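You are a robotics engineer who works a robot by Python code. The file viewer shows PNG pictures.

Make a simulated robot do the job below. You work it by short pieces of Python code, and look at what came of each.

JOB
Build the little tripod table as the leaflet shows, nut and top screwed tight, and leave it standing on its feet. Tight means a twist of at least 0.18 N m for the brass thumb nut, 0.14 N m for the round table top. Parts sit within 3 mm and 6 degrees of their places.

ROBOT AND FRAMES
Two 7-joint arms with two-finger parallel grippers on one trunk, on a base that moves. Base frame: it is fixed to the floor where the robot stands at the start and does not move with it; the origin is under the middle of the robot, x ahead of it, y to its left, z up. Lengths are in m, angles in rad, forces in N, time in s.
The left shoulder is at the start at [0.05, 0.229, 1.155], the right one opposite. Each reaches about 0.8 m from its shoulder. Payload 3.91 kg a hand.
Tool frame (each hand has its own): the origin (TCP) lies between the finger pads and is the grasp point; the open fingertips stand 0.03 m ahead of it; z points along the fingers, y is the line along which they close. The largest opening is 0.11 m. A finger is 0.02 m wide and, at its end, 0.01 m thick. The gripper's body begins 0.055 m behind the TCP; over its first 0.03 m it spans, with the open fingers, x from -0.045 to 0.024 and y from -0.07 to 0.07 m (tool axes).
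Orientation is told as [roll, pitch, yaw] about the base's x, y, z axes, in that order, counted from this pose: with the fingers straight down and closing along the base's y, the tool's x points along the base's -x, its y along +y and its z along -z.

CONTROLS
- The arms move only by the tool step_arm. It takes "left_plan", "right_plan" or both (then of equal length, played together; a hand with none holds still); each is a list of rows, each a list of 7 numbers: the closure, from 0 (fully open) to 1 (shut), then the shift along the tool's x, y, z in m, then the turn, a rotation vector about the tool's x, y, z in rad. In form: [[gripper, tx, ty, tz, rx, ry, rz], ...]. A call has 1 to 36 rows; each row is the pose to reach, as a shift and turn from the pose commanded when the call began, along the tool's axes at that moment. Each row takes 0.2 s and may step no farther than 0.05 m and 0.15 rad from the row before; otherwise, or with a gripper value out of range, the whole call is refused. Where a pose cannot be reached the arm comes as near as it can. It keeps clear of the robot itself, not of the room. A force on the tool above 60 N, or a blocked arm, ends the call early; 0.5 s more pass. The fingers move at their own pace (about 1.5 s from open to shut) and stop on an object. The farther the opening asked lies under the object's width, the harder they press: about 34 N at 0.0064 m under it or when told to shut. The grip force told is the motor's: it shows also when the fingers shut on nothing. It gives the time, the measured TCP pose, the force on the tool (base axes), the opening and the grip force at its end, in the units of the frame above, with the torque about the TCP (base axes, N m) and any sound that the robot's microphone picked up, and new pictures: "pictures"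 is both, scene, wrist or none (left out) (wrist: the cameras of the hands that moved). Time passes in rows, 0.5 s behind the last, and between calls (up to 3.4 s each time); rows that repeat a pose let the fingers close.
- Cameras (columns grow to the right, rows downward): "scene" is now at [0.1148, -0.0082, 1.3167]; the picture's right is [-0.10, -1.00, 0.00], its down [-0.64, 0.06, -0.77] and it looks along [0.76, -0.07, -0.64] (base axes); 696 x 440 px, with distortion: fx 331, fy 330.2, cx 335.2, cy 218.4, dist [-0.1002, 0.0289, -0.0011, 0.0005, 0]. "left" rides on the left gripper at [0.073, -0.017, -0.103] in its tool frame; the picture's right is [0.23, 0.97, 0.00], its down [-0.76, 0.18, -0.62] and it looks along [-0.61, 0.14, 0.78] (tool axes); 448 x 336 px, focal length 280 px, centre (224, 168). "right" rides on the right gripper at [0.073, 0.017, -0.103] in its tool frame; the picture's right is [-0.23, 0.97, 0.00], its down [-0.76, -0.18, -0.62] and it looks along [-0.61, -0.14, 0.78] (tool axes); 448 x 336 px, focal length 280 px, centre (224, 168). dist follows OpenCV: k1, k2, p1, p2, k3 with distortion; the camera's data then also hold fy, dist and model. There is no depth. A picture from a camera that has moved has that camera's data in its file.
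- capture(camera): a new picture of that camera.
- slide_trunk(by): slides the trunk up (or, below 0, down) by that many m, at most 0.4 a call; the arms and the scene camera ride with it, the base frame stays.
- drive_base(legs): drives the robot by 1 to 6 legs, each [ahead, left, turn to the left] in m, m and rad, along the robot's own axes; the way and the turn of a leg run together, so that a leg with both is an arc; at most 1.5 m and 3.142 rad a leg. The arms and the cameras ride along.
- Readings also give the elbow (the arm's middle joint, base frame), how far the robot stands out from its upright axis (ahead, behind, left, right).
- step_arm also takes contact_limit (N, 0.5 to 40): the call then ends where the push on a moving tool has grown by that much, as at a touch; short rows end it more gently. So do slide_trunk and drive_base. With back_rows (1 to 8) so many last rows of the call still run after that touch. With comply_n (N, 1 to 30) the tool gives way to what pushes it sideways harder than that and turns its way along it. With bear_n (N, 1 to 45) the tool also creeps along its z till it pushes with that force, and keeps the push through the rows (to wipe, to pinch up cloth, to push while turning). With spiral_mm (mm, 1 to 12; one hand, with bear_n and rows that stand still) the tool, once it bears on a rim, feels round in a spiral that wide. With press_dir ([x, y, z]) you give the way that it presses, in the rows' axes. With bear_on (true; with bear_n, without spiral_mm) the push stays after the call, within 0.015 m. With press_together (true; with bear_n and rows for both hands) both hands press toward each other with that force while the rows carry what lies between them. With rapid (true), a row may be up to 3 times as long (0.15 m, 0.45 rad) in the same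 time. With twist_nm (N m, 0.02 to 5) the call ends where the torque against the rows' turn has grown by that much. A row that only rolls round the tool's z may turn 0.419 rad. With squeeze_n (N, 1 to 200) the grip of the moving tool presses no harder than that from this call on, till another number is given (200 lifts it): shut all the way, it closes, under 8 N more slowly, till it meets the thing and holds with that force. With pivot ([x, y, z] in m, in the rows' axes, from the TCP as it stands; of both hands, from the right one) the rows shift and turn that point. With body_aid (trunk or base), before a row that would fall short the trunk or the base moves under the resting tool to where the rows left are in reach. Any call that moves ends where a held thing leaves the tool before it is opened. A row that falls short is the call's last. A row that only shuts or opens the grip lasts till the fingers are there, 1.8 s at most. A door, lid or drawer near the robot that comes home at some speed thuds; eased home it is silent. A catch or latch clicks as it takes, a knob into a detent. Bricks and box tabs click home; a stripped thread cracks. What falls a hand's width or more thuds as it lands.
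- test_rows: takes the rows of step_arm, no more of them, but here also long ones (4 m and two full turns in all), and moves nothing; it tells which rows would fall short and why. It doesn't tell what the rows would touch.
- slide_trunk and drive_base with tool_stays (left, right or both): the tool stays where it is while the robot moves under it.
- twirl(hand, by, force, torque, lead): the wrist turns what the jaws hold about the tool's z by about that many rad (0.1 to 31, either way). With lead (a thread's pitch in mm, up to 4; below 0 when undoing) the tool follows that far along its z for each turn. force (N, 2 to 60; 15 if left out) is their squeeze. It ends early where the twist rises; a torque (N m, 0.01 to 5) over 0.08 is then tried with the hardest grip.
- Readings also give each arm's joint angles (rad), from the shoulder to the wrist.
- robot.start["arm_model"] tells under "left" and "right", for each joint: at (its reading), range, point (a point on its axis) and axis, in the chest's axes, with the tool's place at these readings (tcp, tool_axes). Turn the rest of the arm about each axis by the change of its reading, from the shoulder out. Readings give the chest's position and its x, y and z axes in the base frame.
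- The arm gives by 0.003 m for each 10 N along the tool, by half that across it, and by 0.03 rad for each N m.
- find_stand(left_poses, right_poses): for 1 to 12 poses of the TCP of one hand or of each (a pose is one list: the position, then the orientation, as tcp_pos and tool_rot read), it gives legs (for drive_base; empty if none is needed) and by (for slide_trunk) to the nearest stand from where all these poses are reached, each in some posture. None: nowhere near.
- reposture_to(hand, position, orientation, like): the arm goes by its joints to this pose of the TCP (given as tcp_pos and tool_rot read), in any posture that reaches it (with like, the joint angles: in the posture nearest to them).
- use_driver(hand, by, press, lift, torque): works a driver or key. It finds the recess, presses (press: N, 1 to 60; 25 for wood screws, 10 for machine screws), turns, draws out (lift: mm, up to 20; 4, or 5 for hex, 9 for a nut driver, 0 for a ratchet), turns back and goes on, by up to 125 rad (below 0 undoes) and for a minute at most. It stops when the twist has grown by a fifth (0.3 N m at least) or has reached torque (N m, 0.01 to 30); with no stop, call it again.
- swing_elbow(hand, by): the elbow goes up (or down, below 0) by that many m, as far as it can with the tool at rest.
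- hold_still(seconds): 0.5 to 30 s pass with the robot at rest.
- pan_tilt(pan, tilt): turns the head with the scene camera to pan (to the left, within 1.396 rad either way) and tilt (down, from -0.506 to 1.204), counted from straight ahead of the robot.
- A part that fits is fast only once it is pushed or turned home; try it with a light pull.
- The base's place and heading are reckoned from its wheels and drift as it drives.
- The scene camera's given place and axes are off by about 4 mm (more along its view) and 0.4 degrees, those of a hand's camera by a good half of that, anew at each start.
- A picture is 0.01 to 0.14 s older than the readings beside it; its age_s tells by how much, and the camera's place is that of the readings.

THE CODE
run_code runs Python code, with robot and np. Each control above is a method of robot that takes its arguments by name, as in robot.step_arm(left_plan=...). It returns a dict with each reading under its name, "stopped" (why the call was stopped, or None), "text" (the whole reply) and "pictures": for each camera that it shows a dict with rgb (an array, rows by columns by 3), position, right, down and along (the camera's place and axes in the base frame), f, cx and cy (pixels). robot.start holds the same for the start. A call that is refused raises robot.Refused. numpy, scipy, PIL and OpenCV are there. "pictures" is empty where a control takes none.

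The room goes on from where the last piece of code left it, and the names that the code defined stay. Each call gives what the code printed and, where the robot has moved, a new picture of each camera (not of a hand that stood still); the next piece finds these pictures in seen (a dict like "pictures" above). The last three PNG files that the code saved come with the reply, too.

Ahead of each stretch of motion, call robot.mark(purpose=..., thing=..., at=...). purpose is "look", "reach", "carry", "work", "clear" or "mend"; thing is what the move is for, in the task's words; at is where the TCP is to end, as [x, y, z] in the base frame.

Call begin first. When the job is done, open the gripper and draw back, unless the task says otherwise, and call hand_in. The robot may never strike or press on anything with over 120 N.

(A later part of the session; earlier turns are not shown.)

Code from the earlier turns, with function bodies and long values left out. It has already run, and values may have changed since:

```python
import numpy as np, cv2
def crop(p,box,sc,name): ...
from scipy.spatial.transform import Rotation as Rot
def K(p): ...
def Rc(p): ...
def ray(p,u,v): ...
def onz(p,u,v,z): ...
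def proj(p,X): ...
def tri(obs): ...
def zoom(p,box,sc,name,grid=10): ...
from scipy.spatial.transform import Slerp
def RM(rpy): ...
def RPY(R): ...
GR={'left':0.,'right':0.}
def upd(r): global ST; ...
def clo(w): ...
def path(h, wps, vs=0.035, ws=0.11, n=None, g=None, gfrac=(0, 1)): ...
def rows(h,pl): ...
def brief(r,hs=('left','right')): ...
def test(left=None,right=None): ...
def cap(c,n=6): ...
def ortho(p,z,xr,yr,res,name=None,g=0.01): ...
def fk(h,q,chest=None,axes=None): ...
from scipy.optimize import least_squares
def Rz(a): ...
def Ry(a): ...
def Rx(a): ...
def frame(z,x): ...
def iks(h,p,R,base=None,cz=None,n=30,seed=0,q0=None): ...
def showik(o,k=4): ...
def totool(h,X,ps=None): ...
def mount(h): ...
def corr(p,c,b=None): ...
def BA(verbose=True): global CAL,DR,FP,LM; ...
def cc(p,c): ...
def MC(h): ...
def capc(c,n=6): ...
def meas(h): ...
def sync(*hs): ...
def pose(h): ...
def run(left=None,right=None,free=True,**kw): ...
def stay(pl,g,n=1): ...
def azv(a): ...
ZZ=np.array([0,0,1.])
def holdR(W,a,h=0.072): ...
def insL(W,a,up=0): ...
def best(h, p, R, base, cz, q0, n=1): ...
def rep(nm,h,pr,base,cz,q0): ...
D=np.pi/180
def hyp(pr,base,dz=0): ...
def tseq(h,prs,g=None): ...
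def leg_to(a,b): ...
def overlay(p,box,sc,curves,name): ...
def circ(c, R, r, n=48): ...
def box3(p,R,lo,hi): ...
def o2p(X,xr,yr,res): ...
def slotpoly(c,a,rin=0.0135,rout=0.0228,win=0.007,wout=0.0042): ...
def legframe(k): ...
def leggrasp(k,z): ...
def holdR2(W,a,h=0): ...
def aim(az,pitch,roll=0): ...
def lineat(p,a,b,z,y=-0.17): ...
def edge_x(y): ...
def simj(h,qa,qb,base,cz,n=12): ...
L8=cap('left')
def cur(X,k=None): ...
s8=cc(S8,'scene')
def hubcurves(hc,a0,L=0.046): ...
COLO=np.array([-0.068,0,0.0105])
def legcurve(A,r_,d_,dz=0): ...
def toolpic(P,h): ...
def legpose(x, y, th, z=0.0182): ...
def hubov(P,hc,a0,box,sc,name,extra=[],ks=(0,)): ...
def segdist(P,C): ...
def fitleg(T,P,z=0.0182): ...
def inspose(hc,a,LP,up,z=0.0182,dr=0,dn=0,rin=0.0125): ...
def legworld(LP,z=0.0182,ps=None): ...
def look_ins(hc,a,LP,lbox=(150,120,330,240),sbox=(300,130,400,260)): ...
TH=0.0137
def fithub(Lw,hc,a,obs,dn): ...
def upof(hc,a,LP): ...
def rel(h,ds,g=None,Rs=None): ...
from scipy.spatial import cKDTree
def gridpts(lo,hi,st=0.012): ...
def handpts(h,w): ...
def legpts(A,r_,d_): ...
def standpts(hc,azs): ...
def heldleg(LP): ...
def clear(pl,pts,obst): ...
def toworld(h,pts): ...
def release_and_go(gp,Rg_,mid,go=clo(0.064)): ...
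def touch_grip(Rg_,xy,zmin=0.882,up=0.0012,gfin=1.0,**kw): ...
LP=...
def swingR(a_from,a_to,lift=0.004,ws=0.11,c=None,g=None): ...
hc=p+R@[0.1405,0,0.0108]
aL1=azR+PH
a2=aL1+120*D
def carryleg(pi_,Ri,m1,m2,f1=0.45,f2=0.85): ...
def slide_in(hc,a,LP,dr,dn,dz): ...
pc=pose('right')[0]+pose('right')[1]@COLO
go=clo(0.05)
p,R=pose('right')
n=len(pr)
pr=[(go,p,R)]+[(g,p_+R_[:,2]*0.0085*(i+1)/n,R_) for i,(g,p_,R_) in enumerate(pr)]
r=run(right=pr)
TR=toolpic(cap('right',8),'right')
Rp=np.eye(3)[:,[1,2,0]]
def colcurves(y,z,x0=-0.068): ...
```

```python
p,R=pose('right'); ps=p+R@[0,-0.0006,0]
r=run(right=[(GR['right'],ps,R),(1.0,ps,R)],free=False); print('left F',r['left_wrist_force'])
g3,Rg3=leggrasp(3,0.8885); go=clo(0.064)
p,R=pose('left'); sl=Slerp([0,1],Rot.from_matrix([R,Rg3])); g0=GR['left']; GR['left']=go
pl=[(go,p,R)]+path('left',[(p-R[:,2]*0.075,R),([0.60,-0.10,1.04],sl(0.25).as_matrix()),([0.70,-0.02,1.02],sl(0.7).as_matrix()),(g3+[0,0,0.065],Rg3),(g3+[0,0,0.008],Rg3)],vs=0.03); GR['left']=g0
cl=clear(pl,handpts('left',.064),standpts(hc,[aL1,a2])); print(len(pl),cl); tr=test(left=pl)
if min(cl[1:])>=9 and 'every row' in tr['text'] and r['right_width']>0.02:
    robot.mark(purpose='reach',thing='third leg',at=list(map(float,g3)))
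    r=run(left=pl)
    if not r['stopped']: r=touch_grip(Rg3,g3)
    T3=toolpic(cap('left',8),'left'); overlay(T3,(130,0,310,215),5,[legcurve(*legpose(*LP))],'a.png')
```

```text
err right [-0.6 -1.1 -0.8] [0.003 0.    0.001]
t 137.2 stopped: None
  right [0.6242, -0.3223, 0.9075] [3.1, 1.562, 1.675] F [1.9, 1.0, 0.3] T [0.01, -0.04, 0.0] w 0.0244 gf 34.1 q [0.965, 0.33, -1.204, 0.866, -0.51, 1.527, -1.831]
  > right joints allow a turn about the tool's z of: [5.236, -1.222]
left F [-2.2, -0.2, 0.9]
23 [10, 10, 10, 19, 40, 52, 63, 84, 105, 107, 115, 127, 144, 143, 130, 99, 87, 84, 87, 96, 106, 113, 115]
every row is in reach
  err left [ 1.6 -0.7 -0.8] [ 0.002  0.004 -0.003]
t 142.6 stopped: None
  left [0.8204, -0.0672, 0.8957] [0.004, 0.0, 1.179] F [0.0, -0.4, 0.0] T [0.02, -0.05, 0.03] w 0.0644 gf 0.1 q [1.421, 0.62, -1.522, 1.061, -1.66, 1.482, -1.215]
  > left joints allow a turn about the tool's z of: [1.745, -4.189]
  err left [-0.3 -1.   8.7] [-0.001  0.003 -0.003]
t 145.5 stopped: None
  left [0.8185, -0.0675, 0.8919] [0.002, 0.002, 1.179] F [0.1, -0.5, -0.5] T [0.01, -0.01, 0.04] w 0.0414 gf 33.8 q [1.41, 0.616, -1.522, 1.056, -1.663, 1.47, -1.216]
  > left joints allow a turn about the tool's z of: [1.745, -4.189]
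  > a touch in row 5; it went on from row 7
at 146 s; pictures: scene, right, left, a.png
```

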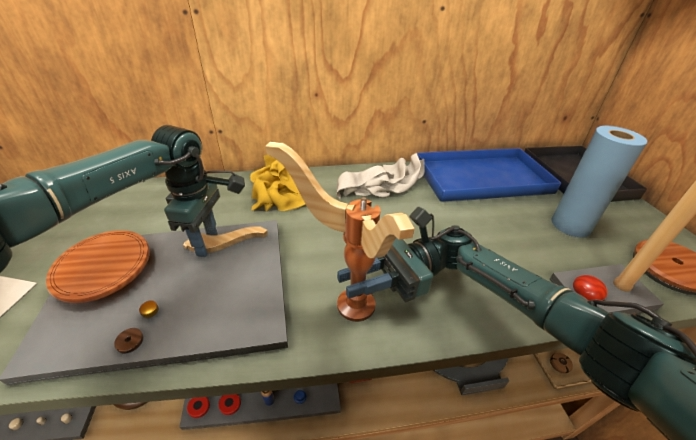

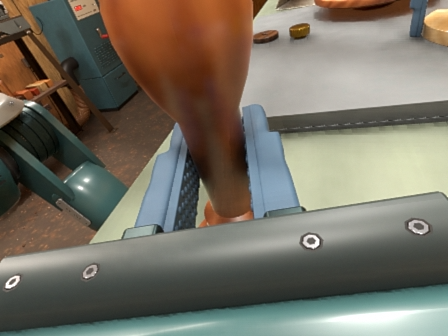

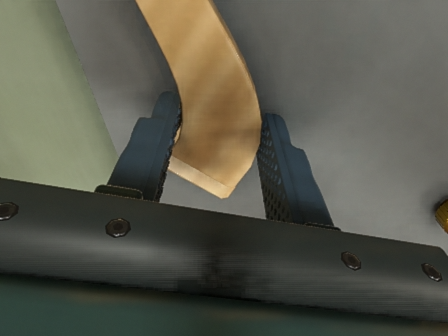

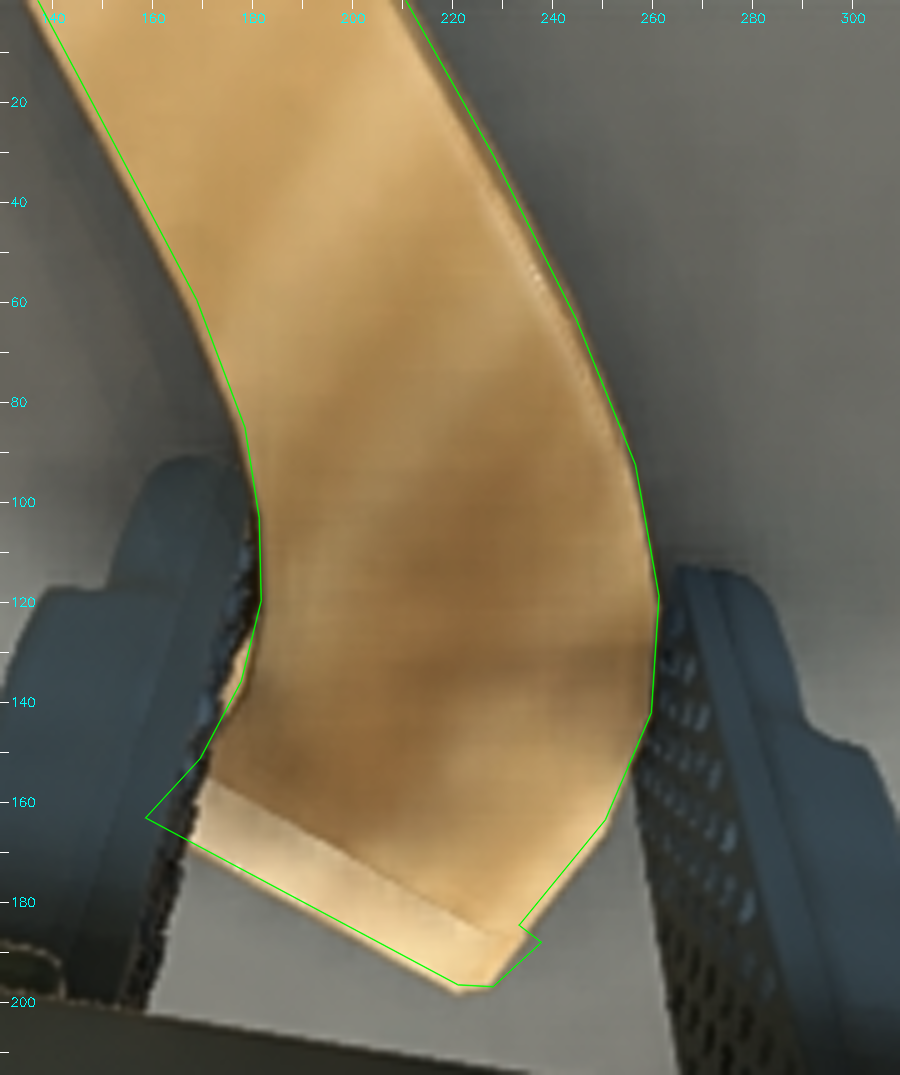

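```python
LP2=LP.copy()
LP=fitleg(T3,[(167.5,169.3),(190,181.2),(219,196.7),(231.7,191.3),(241.7,62),(255.3,92),(260.7,125),(166,59),(177,85),(141.7,12),(213,10),(243.3,176)])
COLO=np.array([-0.068,0,0.001])
pr=swingR(98*D,-10*D); tr=test(right=pr)
if 'every row' in tr['text']:
    robot.mark(purpose='work',thing='column',at=list(map(float,pr[-1][1]))); r=run(right=pr); print(r['right_elbow'])
s11=capc('scene',14); p,R=pose('right'); hc=p+R@[0.1405,0,0.001]; azR=np.arctan2(R[1,2],R[0,2]); print(hc,azR/D)
aL2=a2-108*D; aL1=aL2-120*D; a3=aL2+120*D; print(a3/D)
hubov(s11,hc,a3,(335,185,390,255),16,'a.png')
overlay(s11,(240,120,460,260),5,[(legcurve(hc+azv(a)*.0125,azv(a),ZZ,k*TH/2),(255,0,255)) for k in(-1,1) for a in(aL1,aL2)],'b.png')
```

```text
leg fit [-0.0019 -0.      0.0103] [-0.  -0.   0.2 -2.3 -0.1  0.5  0.5  0.5  0.1 -0.4 -0.6  1.8]
every row is in reach
  err right [-1.4 -1.7  0.1] [0.003 0.003 0.003]
t 149.7 stopped: None
  right [0.6219, -0.3213, 0.9084] [-2.547, 1.568, 0.428] F [-0.4, 0.0, -1.1] T [-0.02, 0.01, 0.0] w 0.0243 gf 34.2 q [0.063, 0.134, -0.778, 1.89, -1.112, -0.721, -1.979]
  > right joints allow a turn about the tool's z of: [0.175, -2.269]
[0.1772, -0.4304, 0.8473]
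[ 0.62316074 -0.32015671  1.04881886] -9.652553297667389
189.50827679373577
at 150 s; pictures: scene, right, a.png, b.png
```

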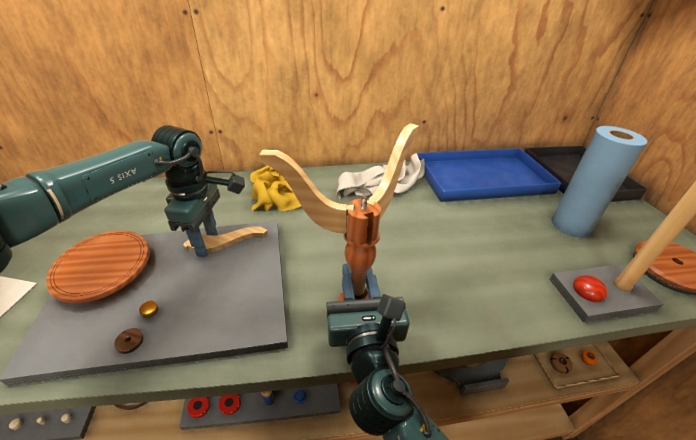

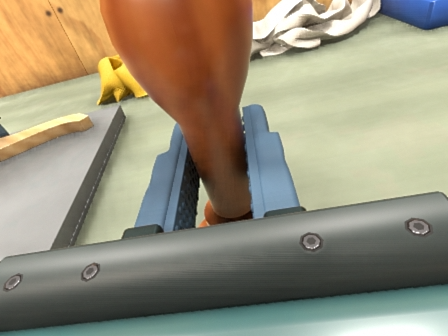

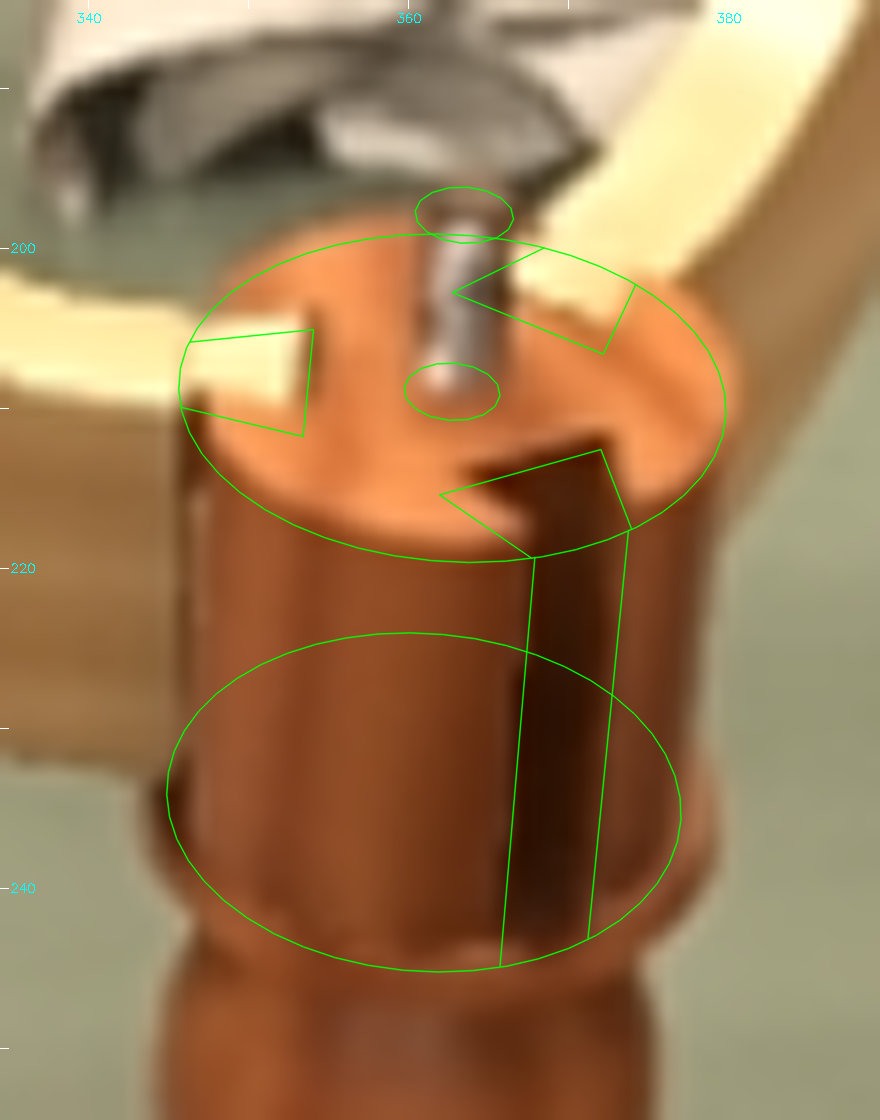

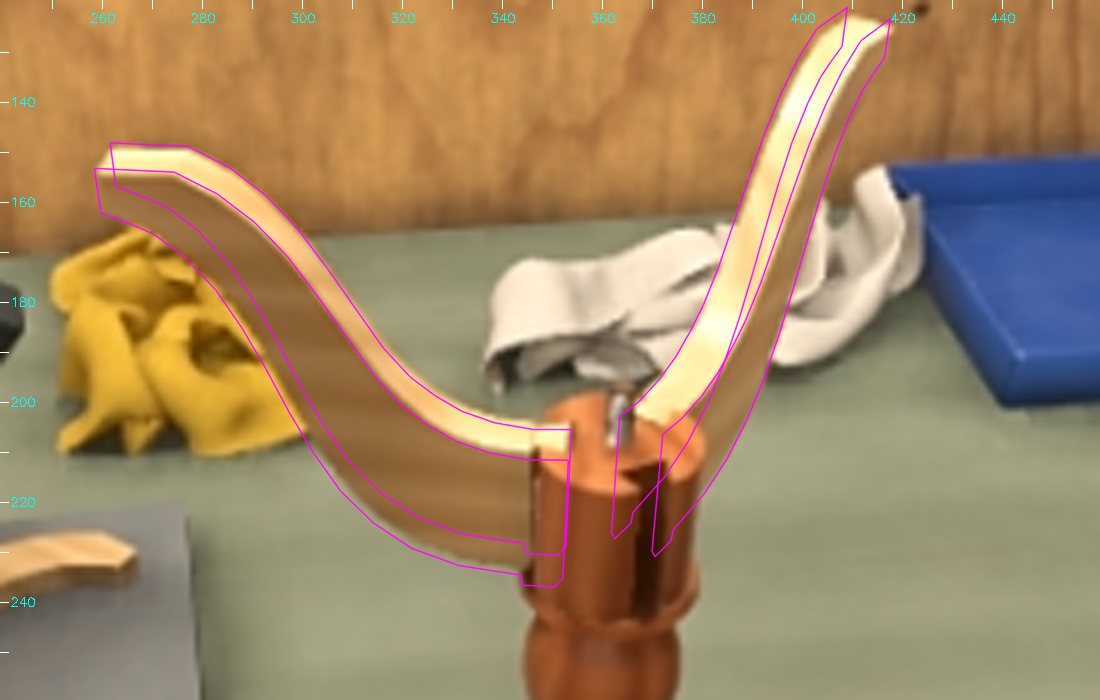

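```python
hc=onz(s11,363.5,208.0,1.0488); print(hc); a3=188*D; aL2=68.5*D; aL1=-51.5*D
pi_,Ri=inspose(hc,a3,LP,0.045+0.010,dn=0)
pl=carryleg(pi_,Ri,[0.68,-0.02,0.99],[0.565,-0.12,1.07],0.35,0.85)
ob=np.vstack([standpts(hc,[aL1,aL2]),toworld('right',handpts('right',.024))])
print(len(pl)); print('hand',clear(pl,handpts('left',.042),ob)); print('leg',clear(pl,heldleg(LP),ob))
print('seated',clear([(1,*inspose(hc,a3,LP,u)) for u in(.03,0)],handpts('left',.064),ob))
tr=test(left=pl); tseq('left',[(p_,R_) for g_,p_,R_ in pl[::2]]+[inspose(hc,a3,LP,0)]);
```

```text
[ 0.62492875 -0.32184212  1.0488    ]
23
hand [127, 121, 113, 94, 88, 90, 96, 119, 136, 150, 132, 113, 100, 93, 89, 73, 63, 60, 47, 35, 28, 25, 25]
leg [201, 200, 200, 187, 162, 134, 114, 105, 89, 77, 70, 76, 88, 97, 86, 65, 51, 41, 30, 13, 11, 9, 8]
seated [16, 11]
every row is in reach
every row is in reach
at 150 s; pictures: scene
```

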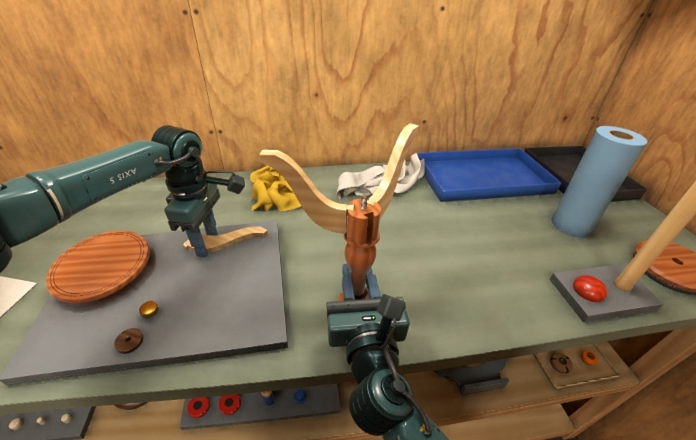

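```python
robot.mark(purpose='carry',thing='third leg',at=list(map(float,inspose(hc,a3,LP,0)[0])))
r=run(left=pl); print(r['left_elbow'],r['chest position'],r['right_tcp_pos'],r['right_wrist_force'])
Lw,Sw=look_ins(hc,a3,LP,sbox=(335,140,455,260))
```

```text
err left [ 2.  -1.5 -3.3] [ 0.003 -0.004  0.005]
t 154.9 stopped: None
  left [0.5747, -0.3054, 1.0864] [-1.568, 0.405, 0.146] F [0.1, 0.9, -0.3] T [0.02, -0.02, -0.04] w 0.0414 gf 33.7 q [1.738, 0.764, -2.012, 2.206, -0.892, -0.45, -1.89]
  > left joints allow a turn about the tool's z of: [1.571, -6.283]
[0.5737, 0.1656, 1.1868] [0.1724, -0.1606, 1.1565] [0.6218, -0.3211, 0.9083] [-0.3, 0.8, -1.3]
at 155 s; pictures: scene, left, a.png, b.png, c.png
```

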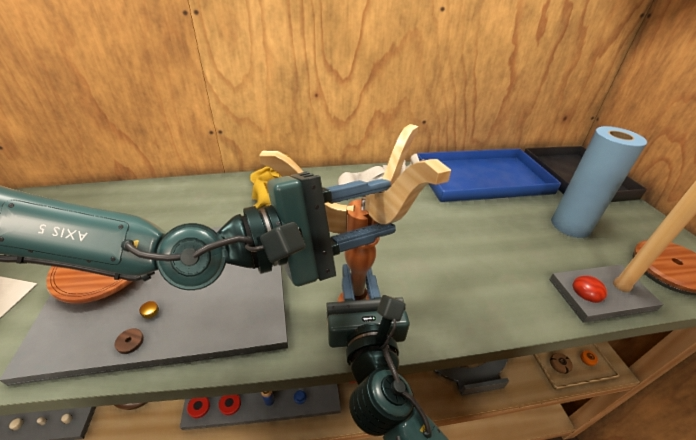

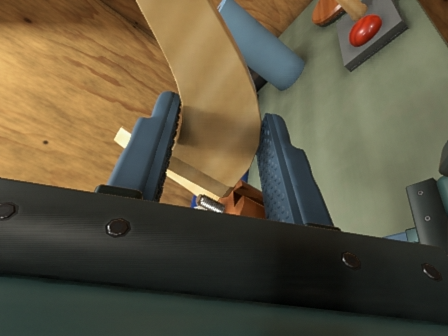

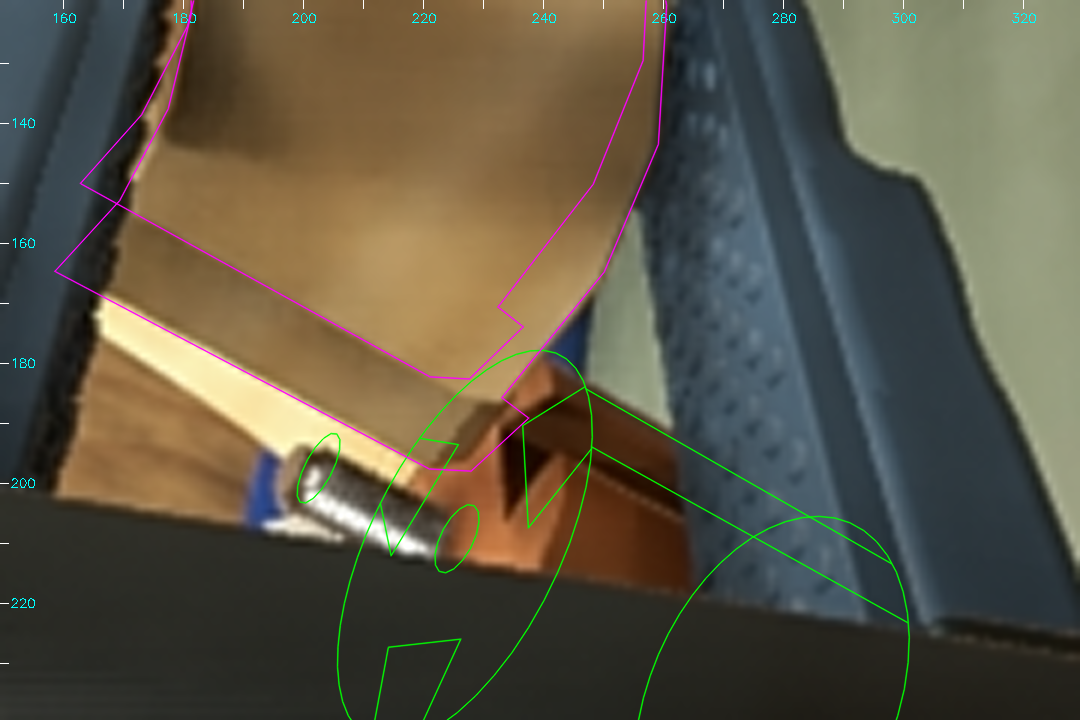

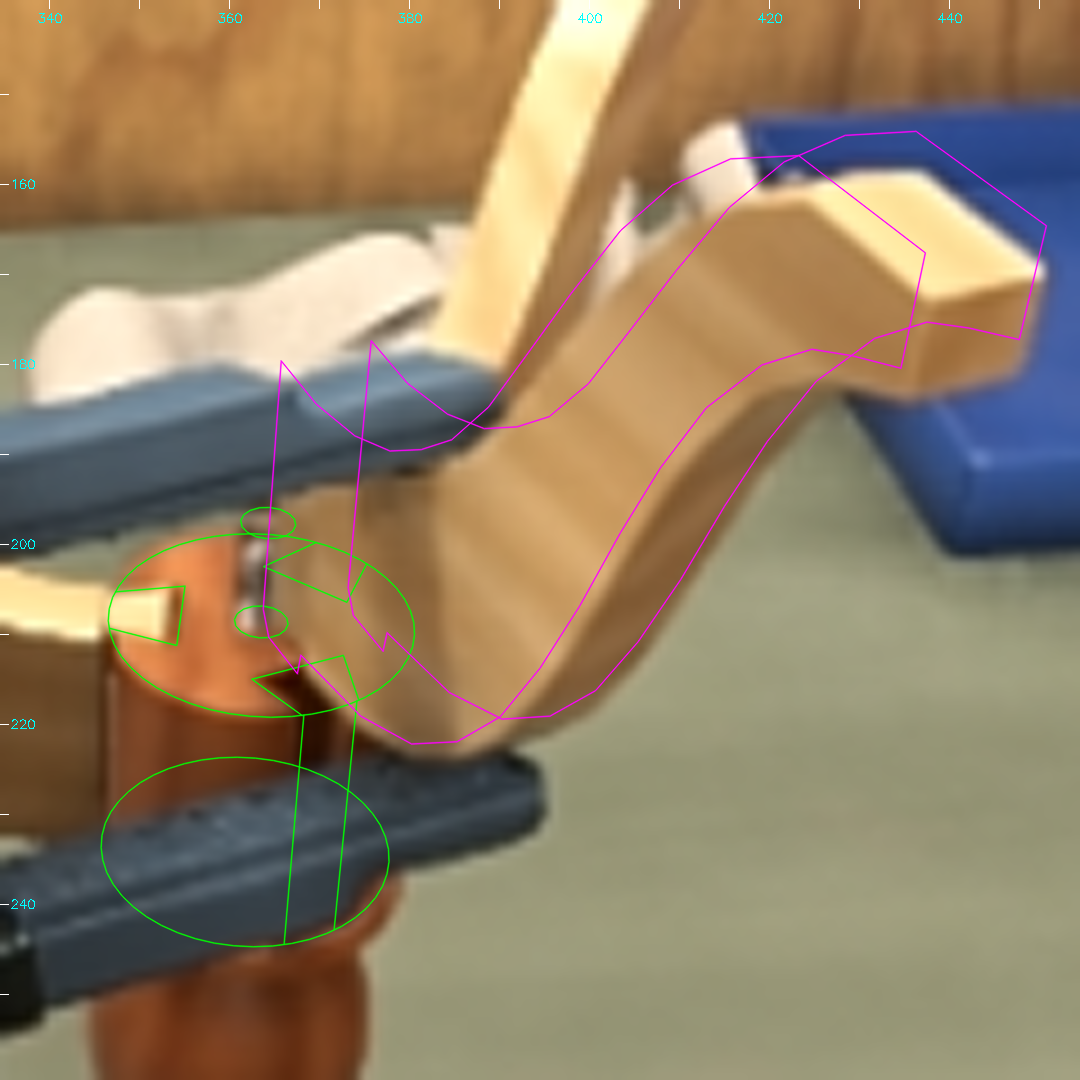

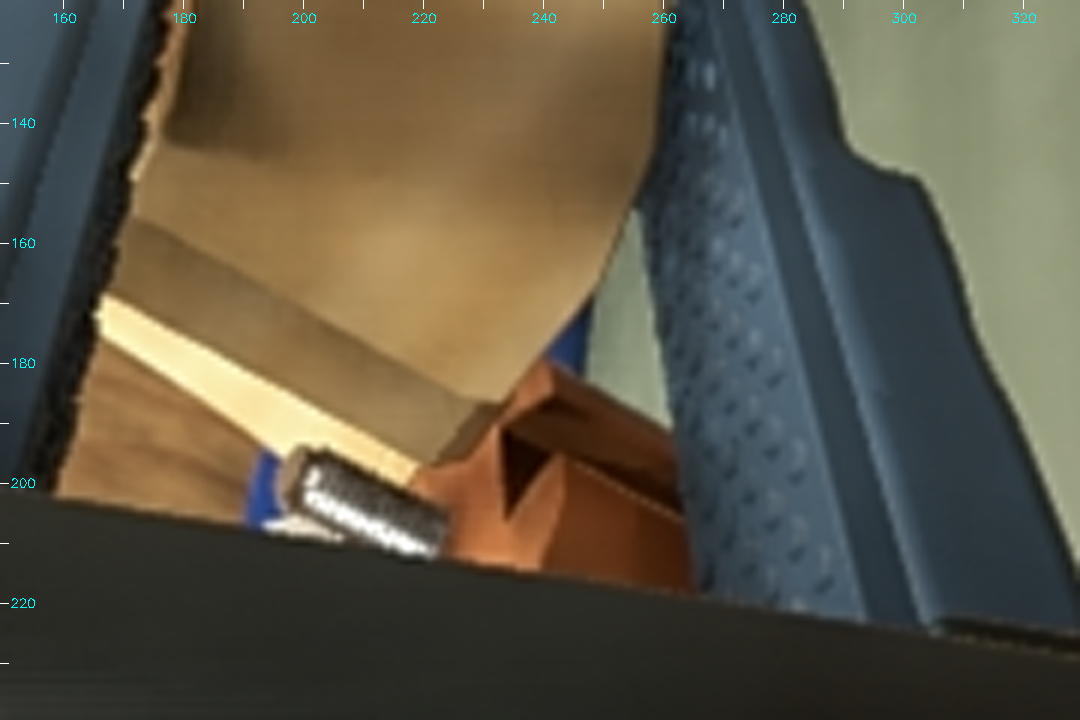

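```python
def jointfit(Lw,Sw,hc,a,LP,wobs,sleg,shub,slat):
    rr=azv(a);nn=np.cross(ZZ,rr);B=np.array([rr,nn,ZZ]).T; p,R=pose('left'); A,r_,d_=legpose(*LP)
    def f(x):
        e=B@x[:3]; Q=Rot.from_rotvec(nn*x[3]).as_matrix(); c=hc+B@np.r_[x[4:6],0]; o=[]
        Lq=dict(Lw); Lq.update(position=p+e+Q@(Lw['position']-p),right=Q@Lw['right'],down=Q@Lw['down'],along=Q@Lw['along'])
        for q_,uv in wobs: o+=list((proj(Lq,c+B@q_)[0]-uv)/0.7)
        lp=lambda r0,d0,t0:p+e+Q@R@(A+r_*r0+d_*d0+np.array([0,0,t0]))
        for q_,uv in sleg: o+=list((proj(Sw,lp(*q_))[0]-uv)/0.6)
        for q_,u in slat: o.append((proj(Sw,lp(*q_))[0][0]-u)/0.4)
        for q_,uv in shub: o+=list((proj(Sw,c+B@q_)[0]-uv)/0.4)
        return np.r_[o,x[3]/0.01]
    so=least_squares(f,np.zeros(6),x_scale=.001); x=so.x; print('hand off',(x[:3]*1000).round(1),'rot',x[3].round(3),'hub off',(x[4:]*1000).round(1),so.fun.round(1))
    lead=R@(A+d_*-0.043); e=B.T@(B@x[:3]+np.cross(nn*x[3],lead)); d=np.r_[x[4:6],0]-e; print('aim dr,dn,dz',(d*1000).round(1)); return d,x
wobs=[((.0219,.0045,0),(243,185.5)),((.0219,-.0045,0),(243.5,194.5)),((.0127,-.007,0),(233.8,206.3)),((.0127,.007,0),(232.8,190.5)),((0,0,.0175),(199.3,198.5))]
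sleg=[((.1175,.0794,0),(437.8,173)),((.0977,.0794,0),(423.5,161.8)),((.1176,.0672,0),(436,184)),((.0425,-.0345,0),(380.5,223.7))]
slat=[((0,-0.037,0.0004),364.0)]
shub=[((0,0,0),(363.2,208.2))]
dd,x=jointfit(Lw,Sw,hc,a3,LP,wobs,sleg,shub,slat)
print(np.array([azv(a3),azv(a3+np.pi/2),ZZ])@(pose('left')[0]-pi_))
```

```text
hand off [ 1.4 -0.3 -2.1] rot 0.012 hub off [-0.9 -0.1] [-0.8 -1.1 -0.4  0.4  0.4  0.3  0.8  0.2 -0.  -0.1  0.4 -1.1  0.9 -1.3
 -1.3  1.6 -0.5  0.8  0.7 -0.3 -0.1  1.2]
aim dr,dn,dz [-2.   0.2  1.7]
[-0.00053109  0.00053322 -0.00100074]
at 155 s; pictures: none, as the robot has not moved
```

```python
robot.mark(purpose='work',thing='third leg',at=list(map(float,inspose(hc,a3,LP,0)[0])))
r=slide_in(hc,a3,LP,-0.0019,0.0002,0.0017)
zoom(cap('left'),(150,120,330,240),6,'a.png'); zoom(cap('scene'),(320,170,450,270),8,'b.png');
```

```text
err left [-1.8 -0.1  5.9] [-0.004 -0.006 -0.002]
t 158.4 stopped: stopped in row 14 (left hand): the force on the tool changed by as much as was asked; the commanded pose now lies on the row's line, as far along as the tool got
  left [0.5728, -0.3039, 1.0363] [-1.576, 0.404, 0.136] F [-1.0, 0.0, 1.0] T [0.03, -0.06, -0.01] w 0.0414 gf 33.4 q [1.564, 0.757, -2.007, 2.143, -1.105, -0.473, -1.831]
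  > left joints allow a turn about the tool's z of: [1.396, -6.283]
  > stopped in row 14 (left hand): the force on the tool changed by as much as was asked; the commanded pose now lies on the row's line, as far along as the tool got
right F [0.7, 0.4, -0.6] [-0.02, 0.01, -0.02] up -0.0001357949056568148
at 158 s; pictures: scene, right, left, a.png, b.png
```

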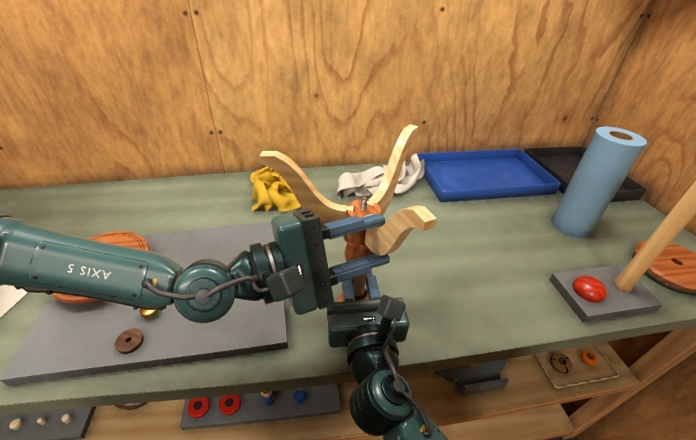

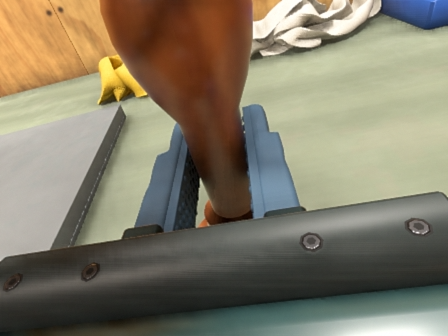

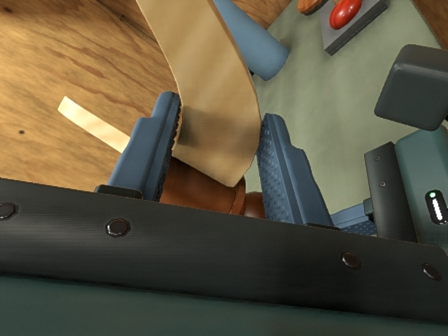

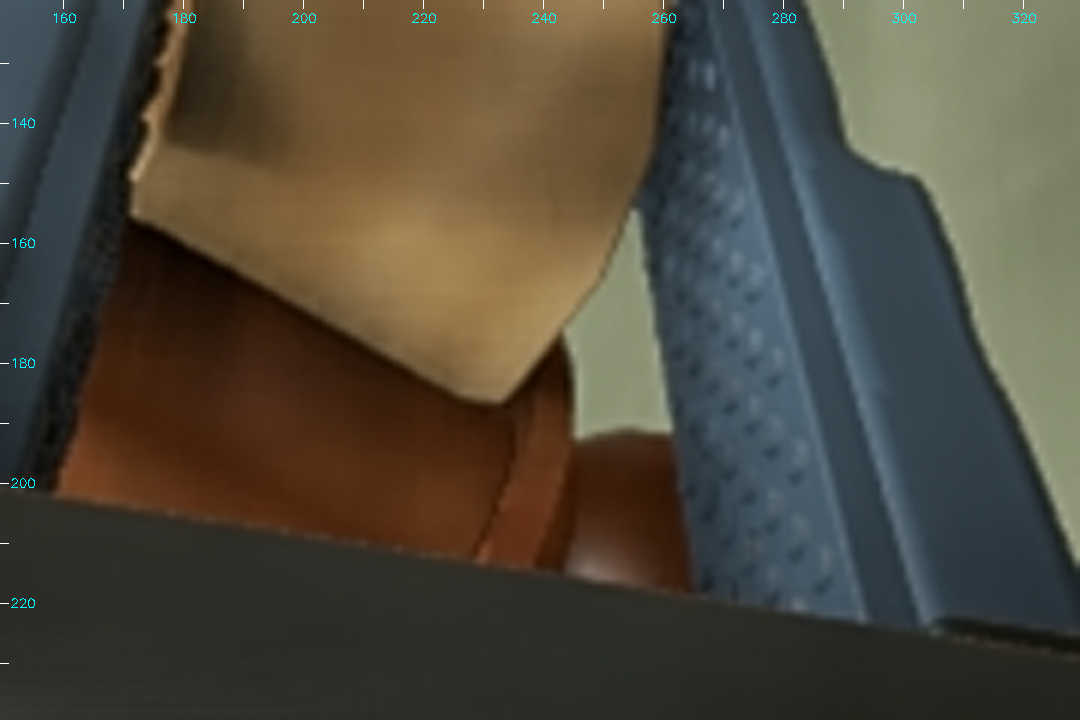

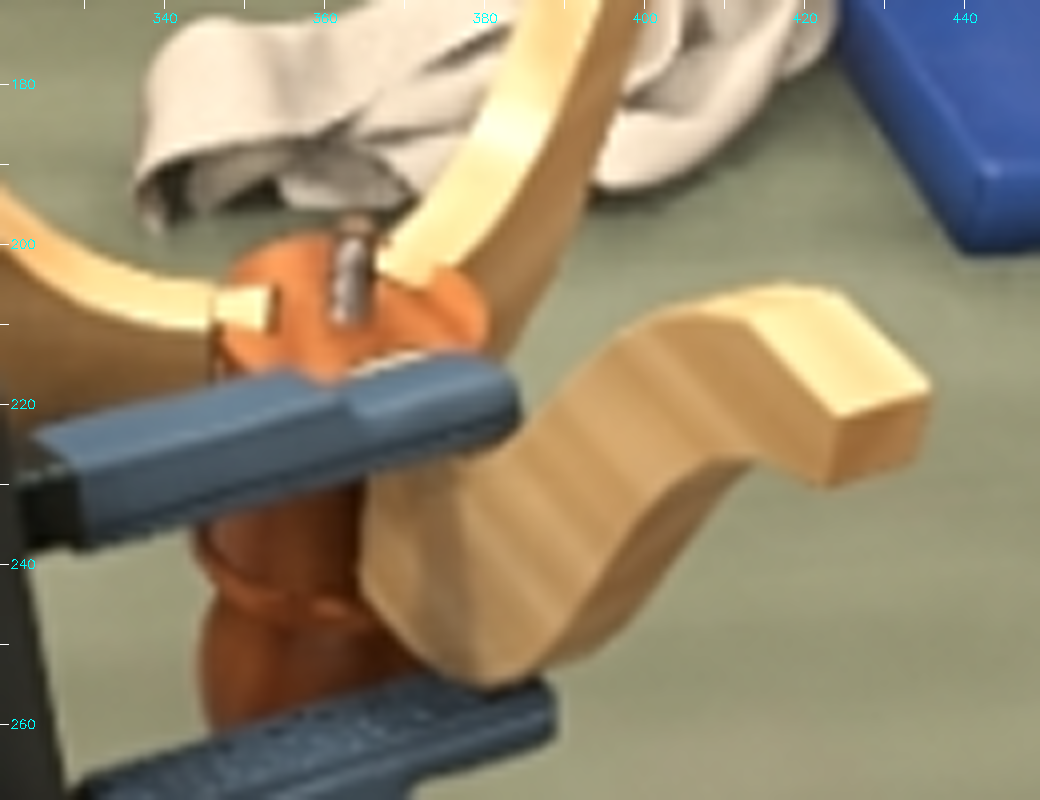

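```python
wa=cur(LM['washer']); print(wa)
Rw=RM([0,0,10*D]); go=clo(0.06)
p,R=pose('left'); sl=Slerp([0,1],Rot.from_matrix([R,Rw])); g0=GR['left']; GR['left']=go
pl=[(go,p,R)]+path('left',[(p-R[:,2]*0.075,R),([0.555,-0.12,1.035],sl(0.3).as_matrix()),([0.60,0.02,0.99],sl(0.85).as_matrix()),([wa[0],wa[1],0.925],Rw)],vs=0.03); GR['left']=g0
ob=np.vstack([standpts(hc,[aL1,aL2,a3]),toworld('right',handpts('right',.024))])
cl=clear(pl,handpts('left',.06),ob); print(len(pl),cl); tr=test(left=pl)
if min(cl[1:])>=7 and 'every row' in tr['text']:
    robot.mark(purpose='reach',thing='washer disc',at=[float(wa[0]),float(wa[1]),0.889]); r=run(left=pl); print(r['left_elbow'])
    Lq=capc('left',8); Sq=capc('scene',8)
    overlay(Lq,(120,40,330,230),5,[circ(wa,np.eye(3),.0205),circ(wa,np.eye(3),.0045)],'a.png'); zoom(Sq,(250,115,450,260),6,'b.png')
```

```text
[0.62479845 0.04661253 0.86639648]
20 [7, 7, 9, 17, 37, 57, 70, 85, 104, 116, 132, 147, 161, 170, 181, 193, 196, 200, 203, 203]
every row is in reach
  err left [1.6 0.3 2.5] [0.006 0.007 0.001]
t 163.6 stopped: None
  left [0.6264, 0.0469, 0.9275] [0.007, 0.006, 0.176] F [0.1, -0.3, -0.1] T [0.0, 0.0, 0.01] w 0.06 gf 0.1 q [1.141, 1.318, -1.225, 2.093, -1.691, 1.569, -1.906]
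  > left joints allow a turn about the tool's z of: [1.047, -4.887]
[0.4643, 0.2965, 1.1227]
at 164 s; pictures: scene, right, left, a.png, b.png
```

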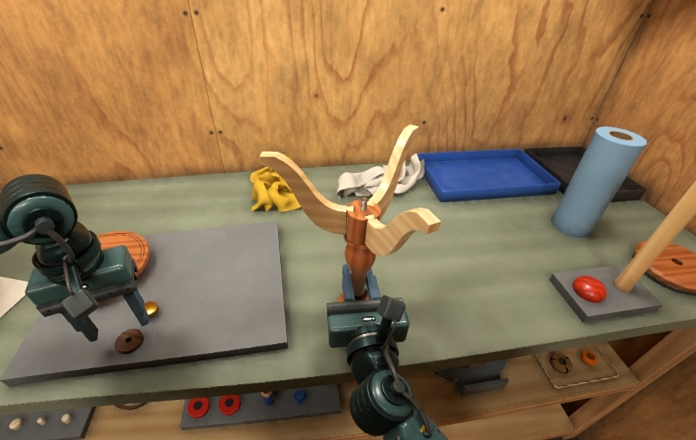

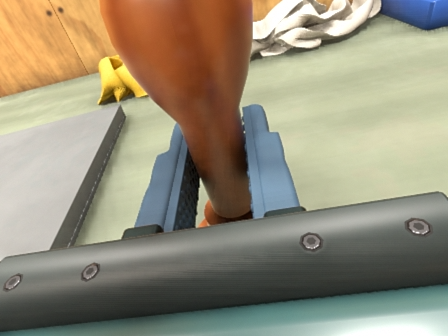

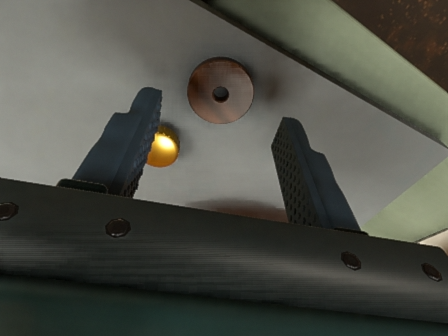

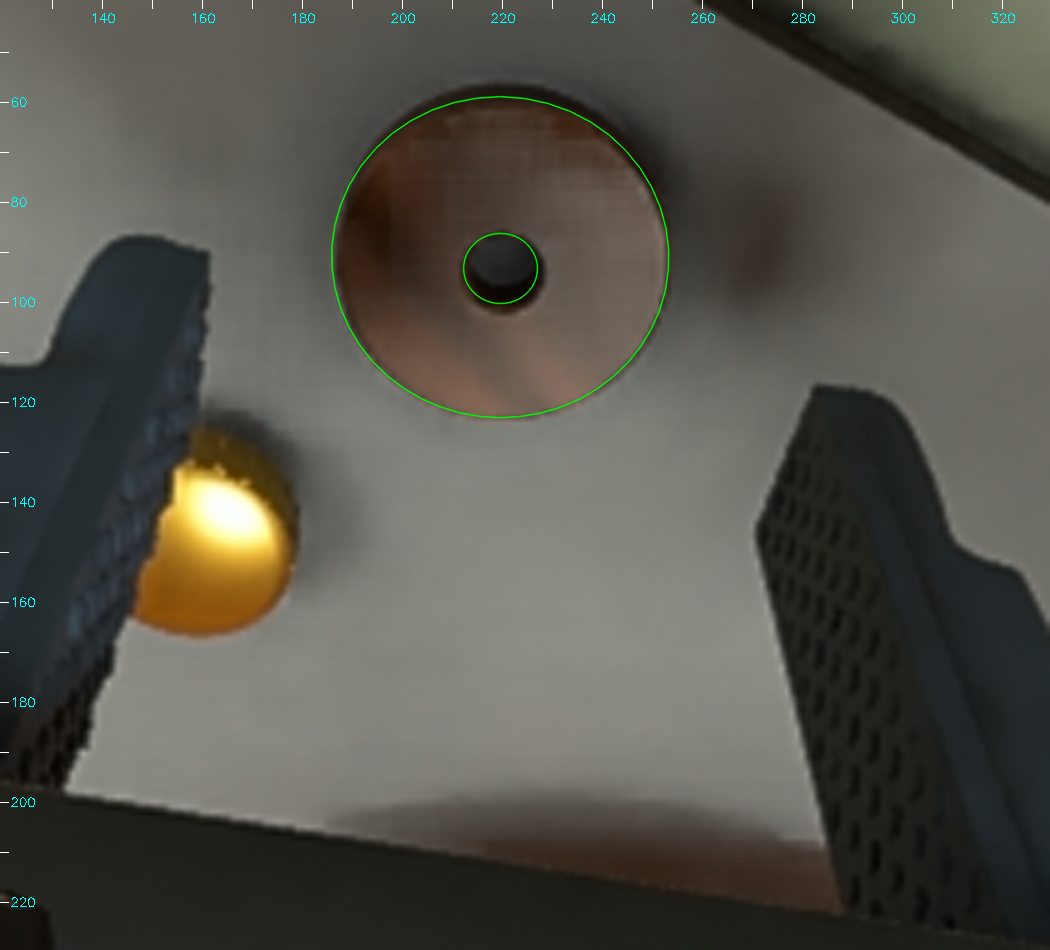

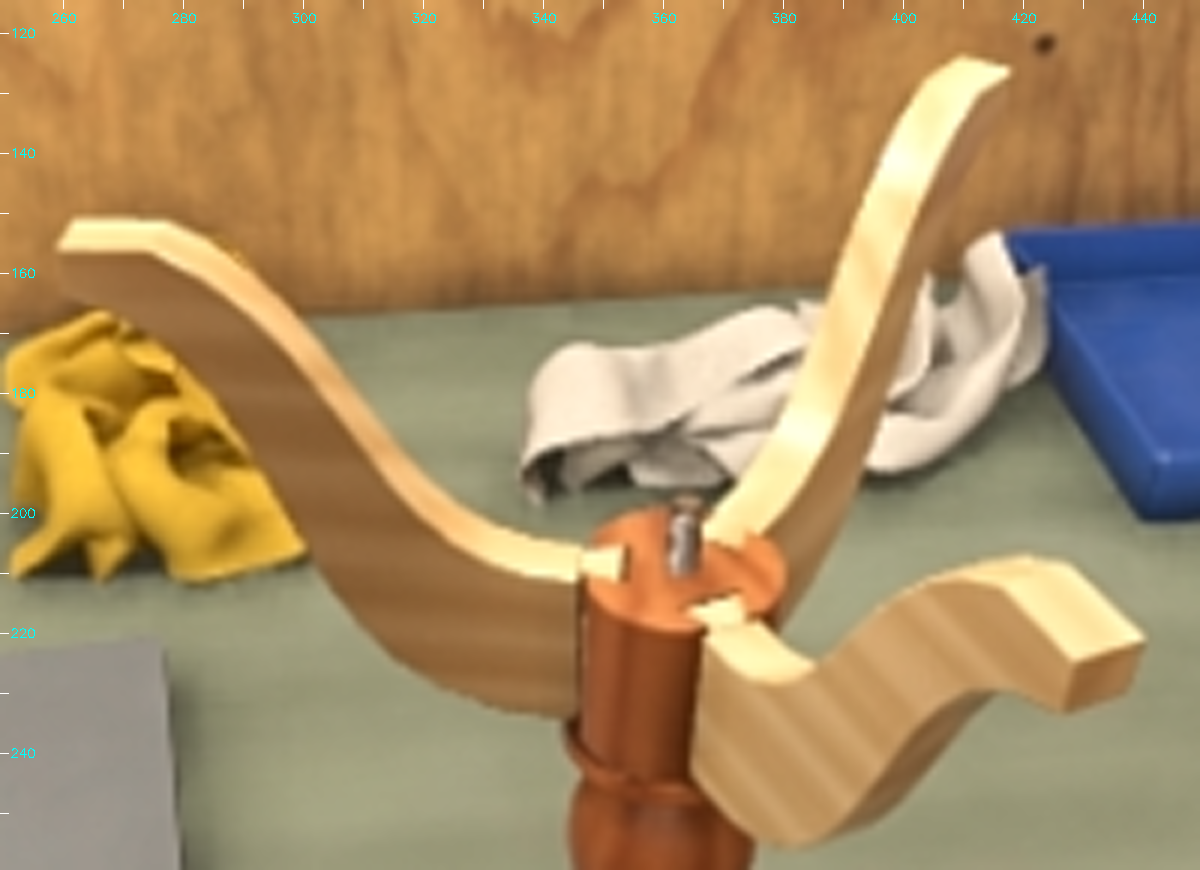

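```python
TL=toolpic(Lq,'left'); dz=Lq['position'][2]-0.8664+TL['position'][2]; Xt=onz(TL,220.2,94,dz); print(dz,Xt)
p,R=pose('left'); wxy=(p+R@Xt)[:2]; print(wxy)
nut=tri([(Lq,160,149),(s8,148.3,308)]); print('nut',nut,tri([(corr(L8,CAL['left']),188,112.5),(Lq,160,149)]))
robot.mark(purpose='reach',thing='washer disc',at=[float(wxy[0]),float(wxy[1]),0.889])
pe=np.array([*wxy,0.882]); pl=path('left',[([*wxy,0.90],Rw),(pe,Rw)],n=10); g=GR['left']
pl+=[(g,pe+[0,0,.0017],Rw),(1.0,pe+[0,0,.0017],Rw)]
r=run(left=pl,contact_limit=2.5,back_rows=2,squeeze_n=20); sync('left')
TW=toolpic(cap('left',8),'left'); overlay(TW,(150,70,310,210),6,[circ([0,0,.0235],np.eye(3),.02),circ([0,0,.0235],np.eye(3),.005)],'a.png')
```

```text
0.06149471742612024 [-0.00013455 -0.00015233  0.06149472]
[0.6253064  0.04668002]
nut (array([0.67939571, 0.02400429, 0.8662974 ]), [0.0004, 0.0004]) (array([0.67583437, 0.02320205, 0.86896717]), [0.0012, 0.0012])
  err left [0.4 1.  7. ] [0.004 0.009 0.002]
t 167.7 stopped: None
  left [0.6257, 0.0477, 0.8907] [0.005, 0.008, 0.177] F [-0.3, -0.7, 0.3] T [0.02, 0.0, -0.01] w 0.0402 gf 19.7 q [1.068, 1.306, -1.264, 2.07, -1.765, 1.482, -1.909]
  > left joints allow a turn about the tool's z of: [1.047, -4.887]
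  > a touch in row 10; it went on from row 11
at 168 s; pictures: scene, right, left, a.png
```

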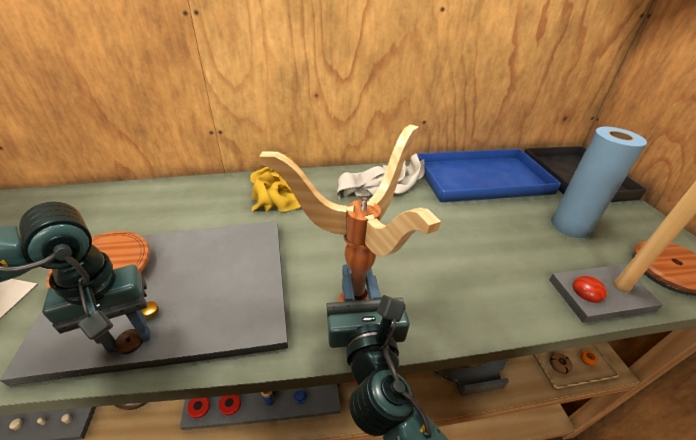

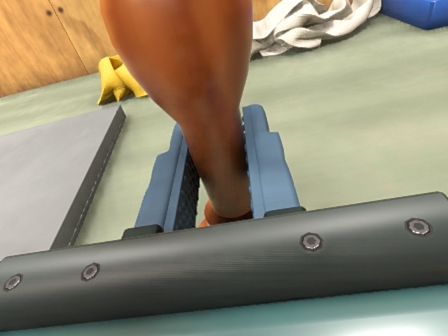

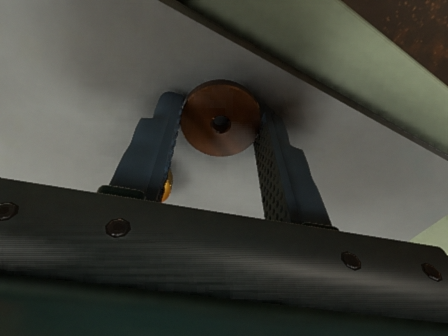

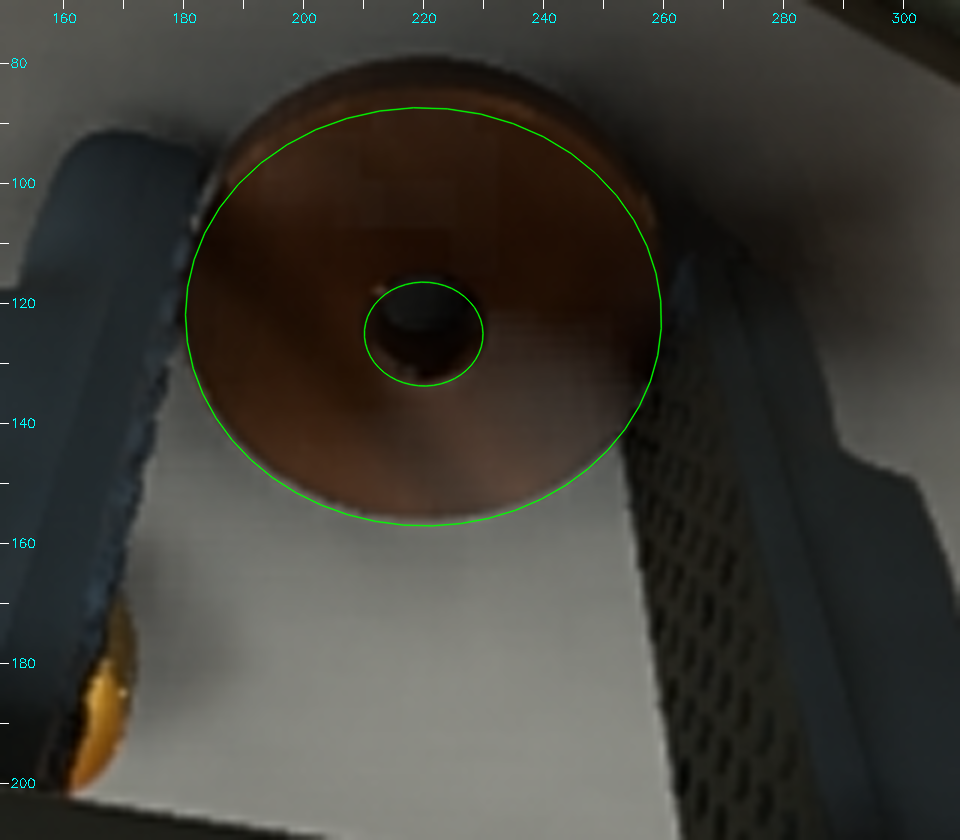

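```python
hc=onz(Sq,363.3,209,1.0488); print(hc)
Rw8=RM([0,0,8*D]); p,R=pose('left')
pl=path('left',[(p+[0,0,0.04],R),([0.575,-0.13,1.12],Rw8),([0.59,-0.26,1.16],Rw8),([hc[0],hc[1],1.158],Rw8)],vs=0.032)
ob=standpts(hc,[aL1,aL2,a3]); hp=np.vstack([handpts('left',.04),circ([0,0,.031],np.eye(3),.02,12)])
cl=clear(pl,hp,ob); print(len(pl),cl,clear([(1,np.array([hc[0],hc[1],1.082]),Rw8)],handpts('left',.052),legpts(hc+azv(aL2)*.0125,azv(aL2),ZZ))); tr=test(left=pl)
if min(cl)>20 and 'every row' in tr['text']:
    robot.mark(purpose='carry',thing='washer disc',at=[float(hc[0]),float(hc[1]),1.08]); r=run(left=pl); print(r['left_elbow'])
def wristworld(n=8):
    T=toolpic(cap('left',n),'left'); p,R=pose('left'); Lw=dict(T); Lw.update(position=p+R@T['position'],right=R@T['right'],down=R@T['down'],along=R@T['along']); return Lw
Lw=wristworld(); Sw=capc('scene',10); p,R=pose('left'); wc=[(circ(p+R@[0,0,z],R,rr_),(255,0,255)) for z,rr_ in[(.025,.02),(.031,.02),(.025,.005)]]
st=[circ(hc,np.eye(3),.0228),circ(hc,np.eye(3),.004,16),circ(hc+[0,0,.018],np.eye(3),.004,16)]
overlay(Lw,(160,10,290,170),7,st+wc,'a.png'); overlay(Sw,(330,130,400,230),11,st+wc,'b.png')
```

```text
[ 0.62471093 -0.32150947  1.0488    ]
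18 [202, 202, 199, 171, 145, 121, 98, 76, 58, 57, 62, 59, 48, 45, 47, 47, 53, 55] [3]
every row is in reach
  err left [-2.5 -0.6  1.6] [-0.001 -0.006  0.   ]
t 171.6 stopped: None
  left [0.6222, -0.3221, 1.1596] [-0.002, -0.006, 0.14] F [0.1, -0.6, 0.2] T [0.02, 0.0, 0.03] w 0.0401 gf 19.6 q [1.976, 0.089, -1.536, 1.176, -1.225, 1.782, -1.564]
  > left joints allow a turn about the tool's z of: [1.396, -5.061]
[0.5652, -0.0335, 1.2793]
at 172 s; pictures: scene, left, a.png, b.png
```

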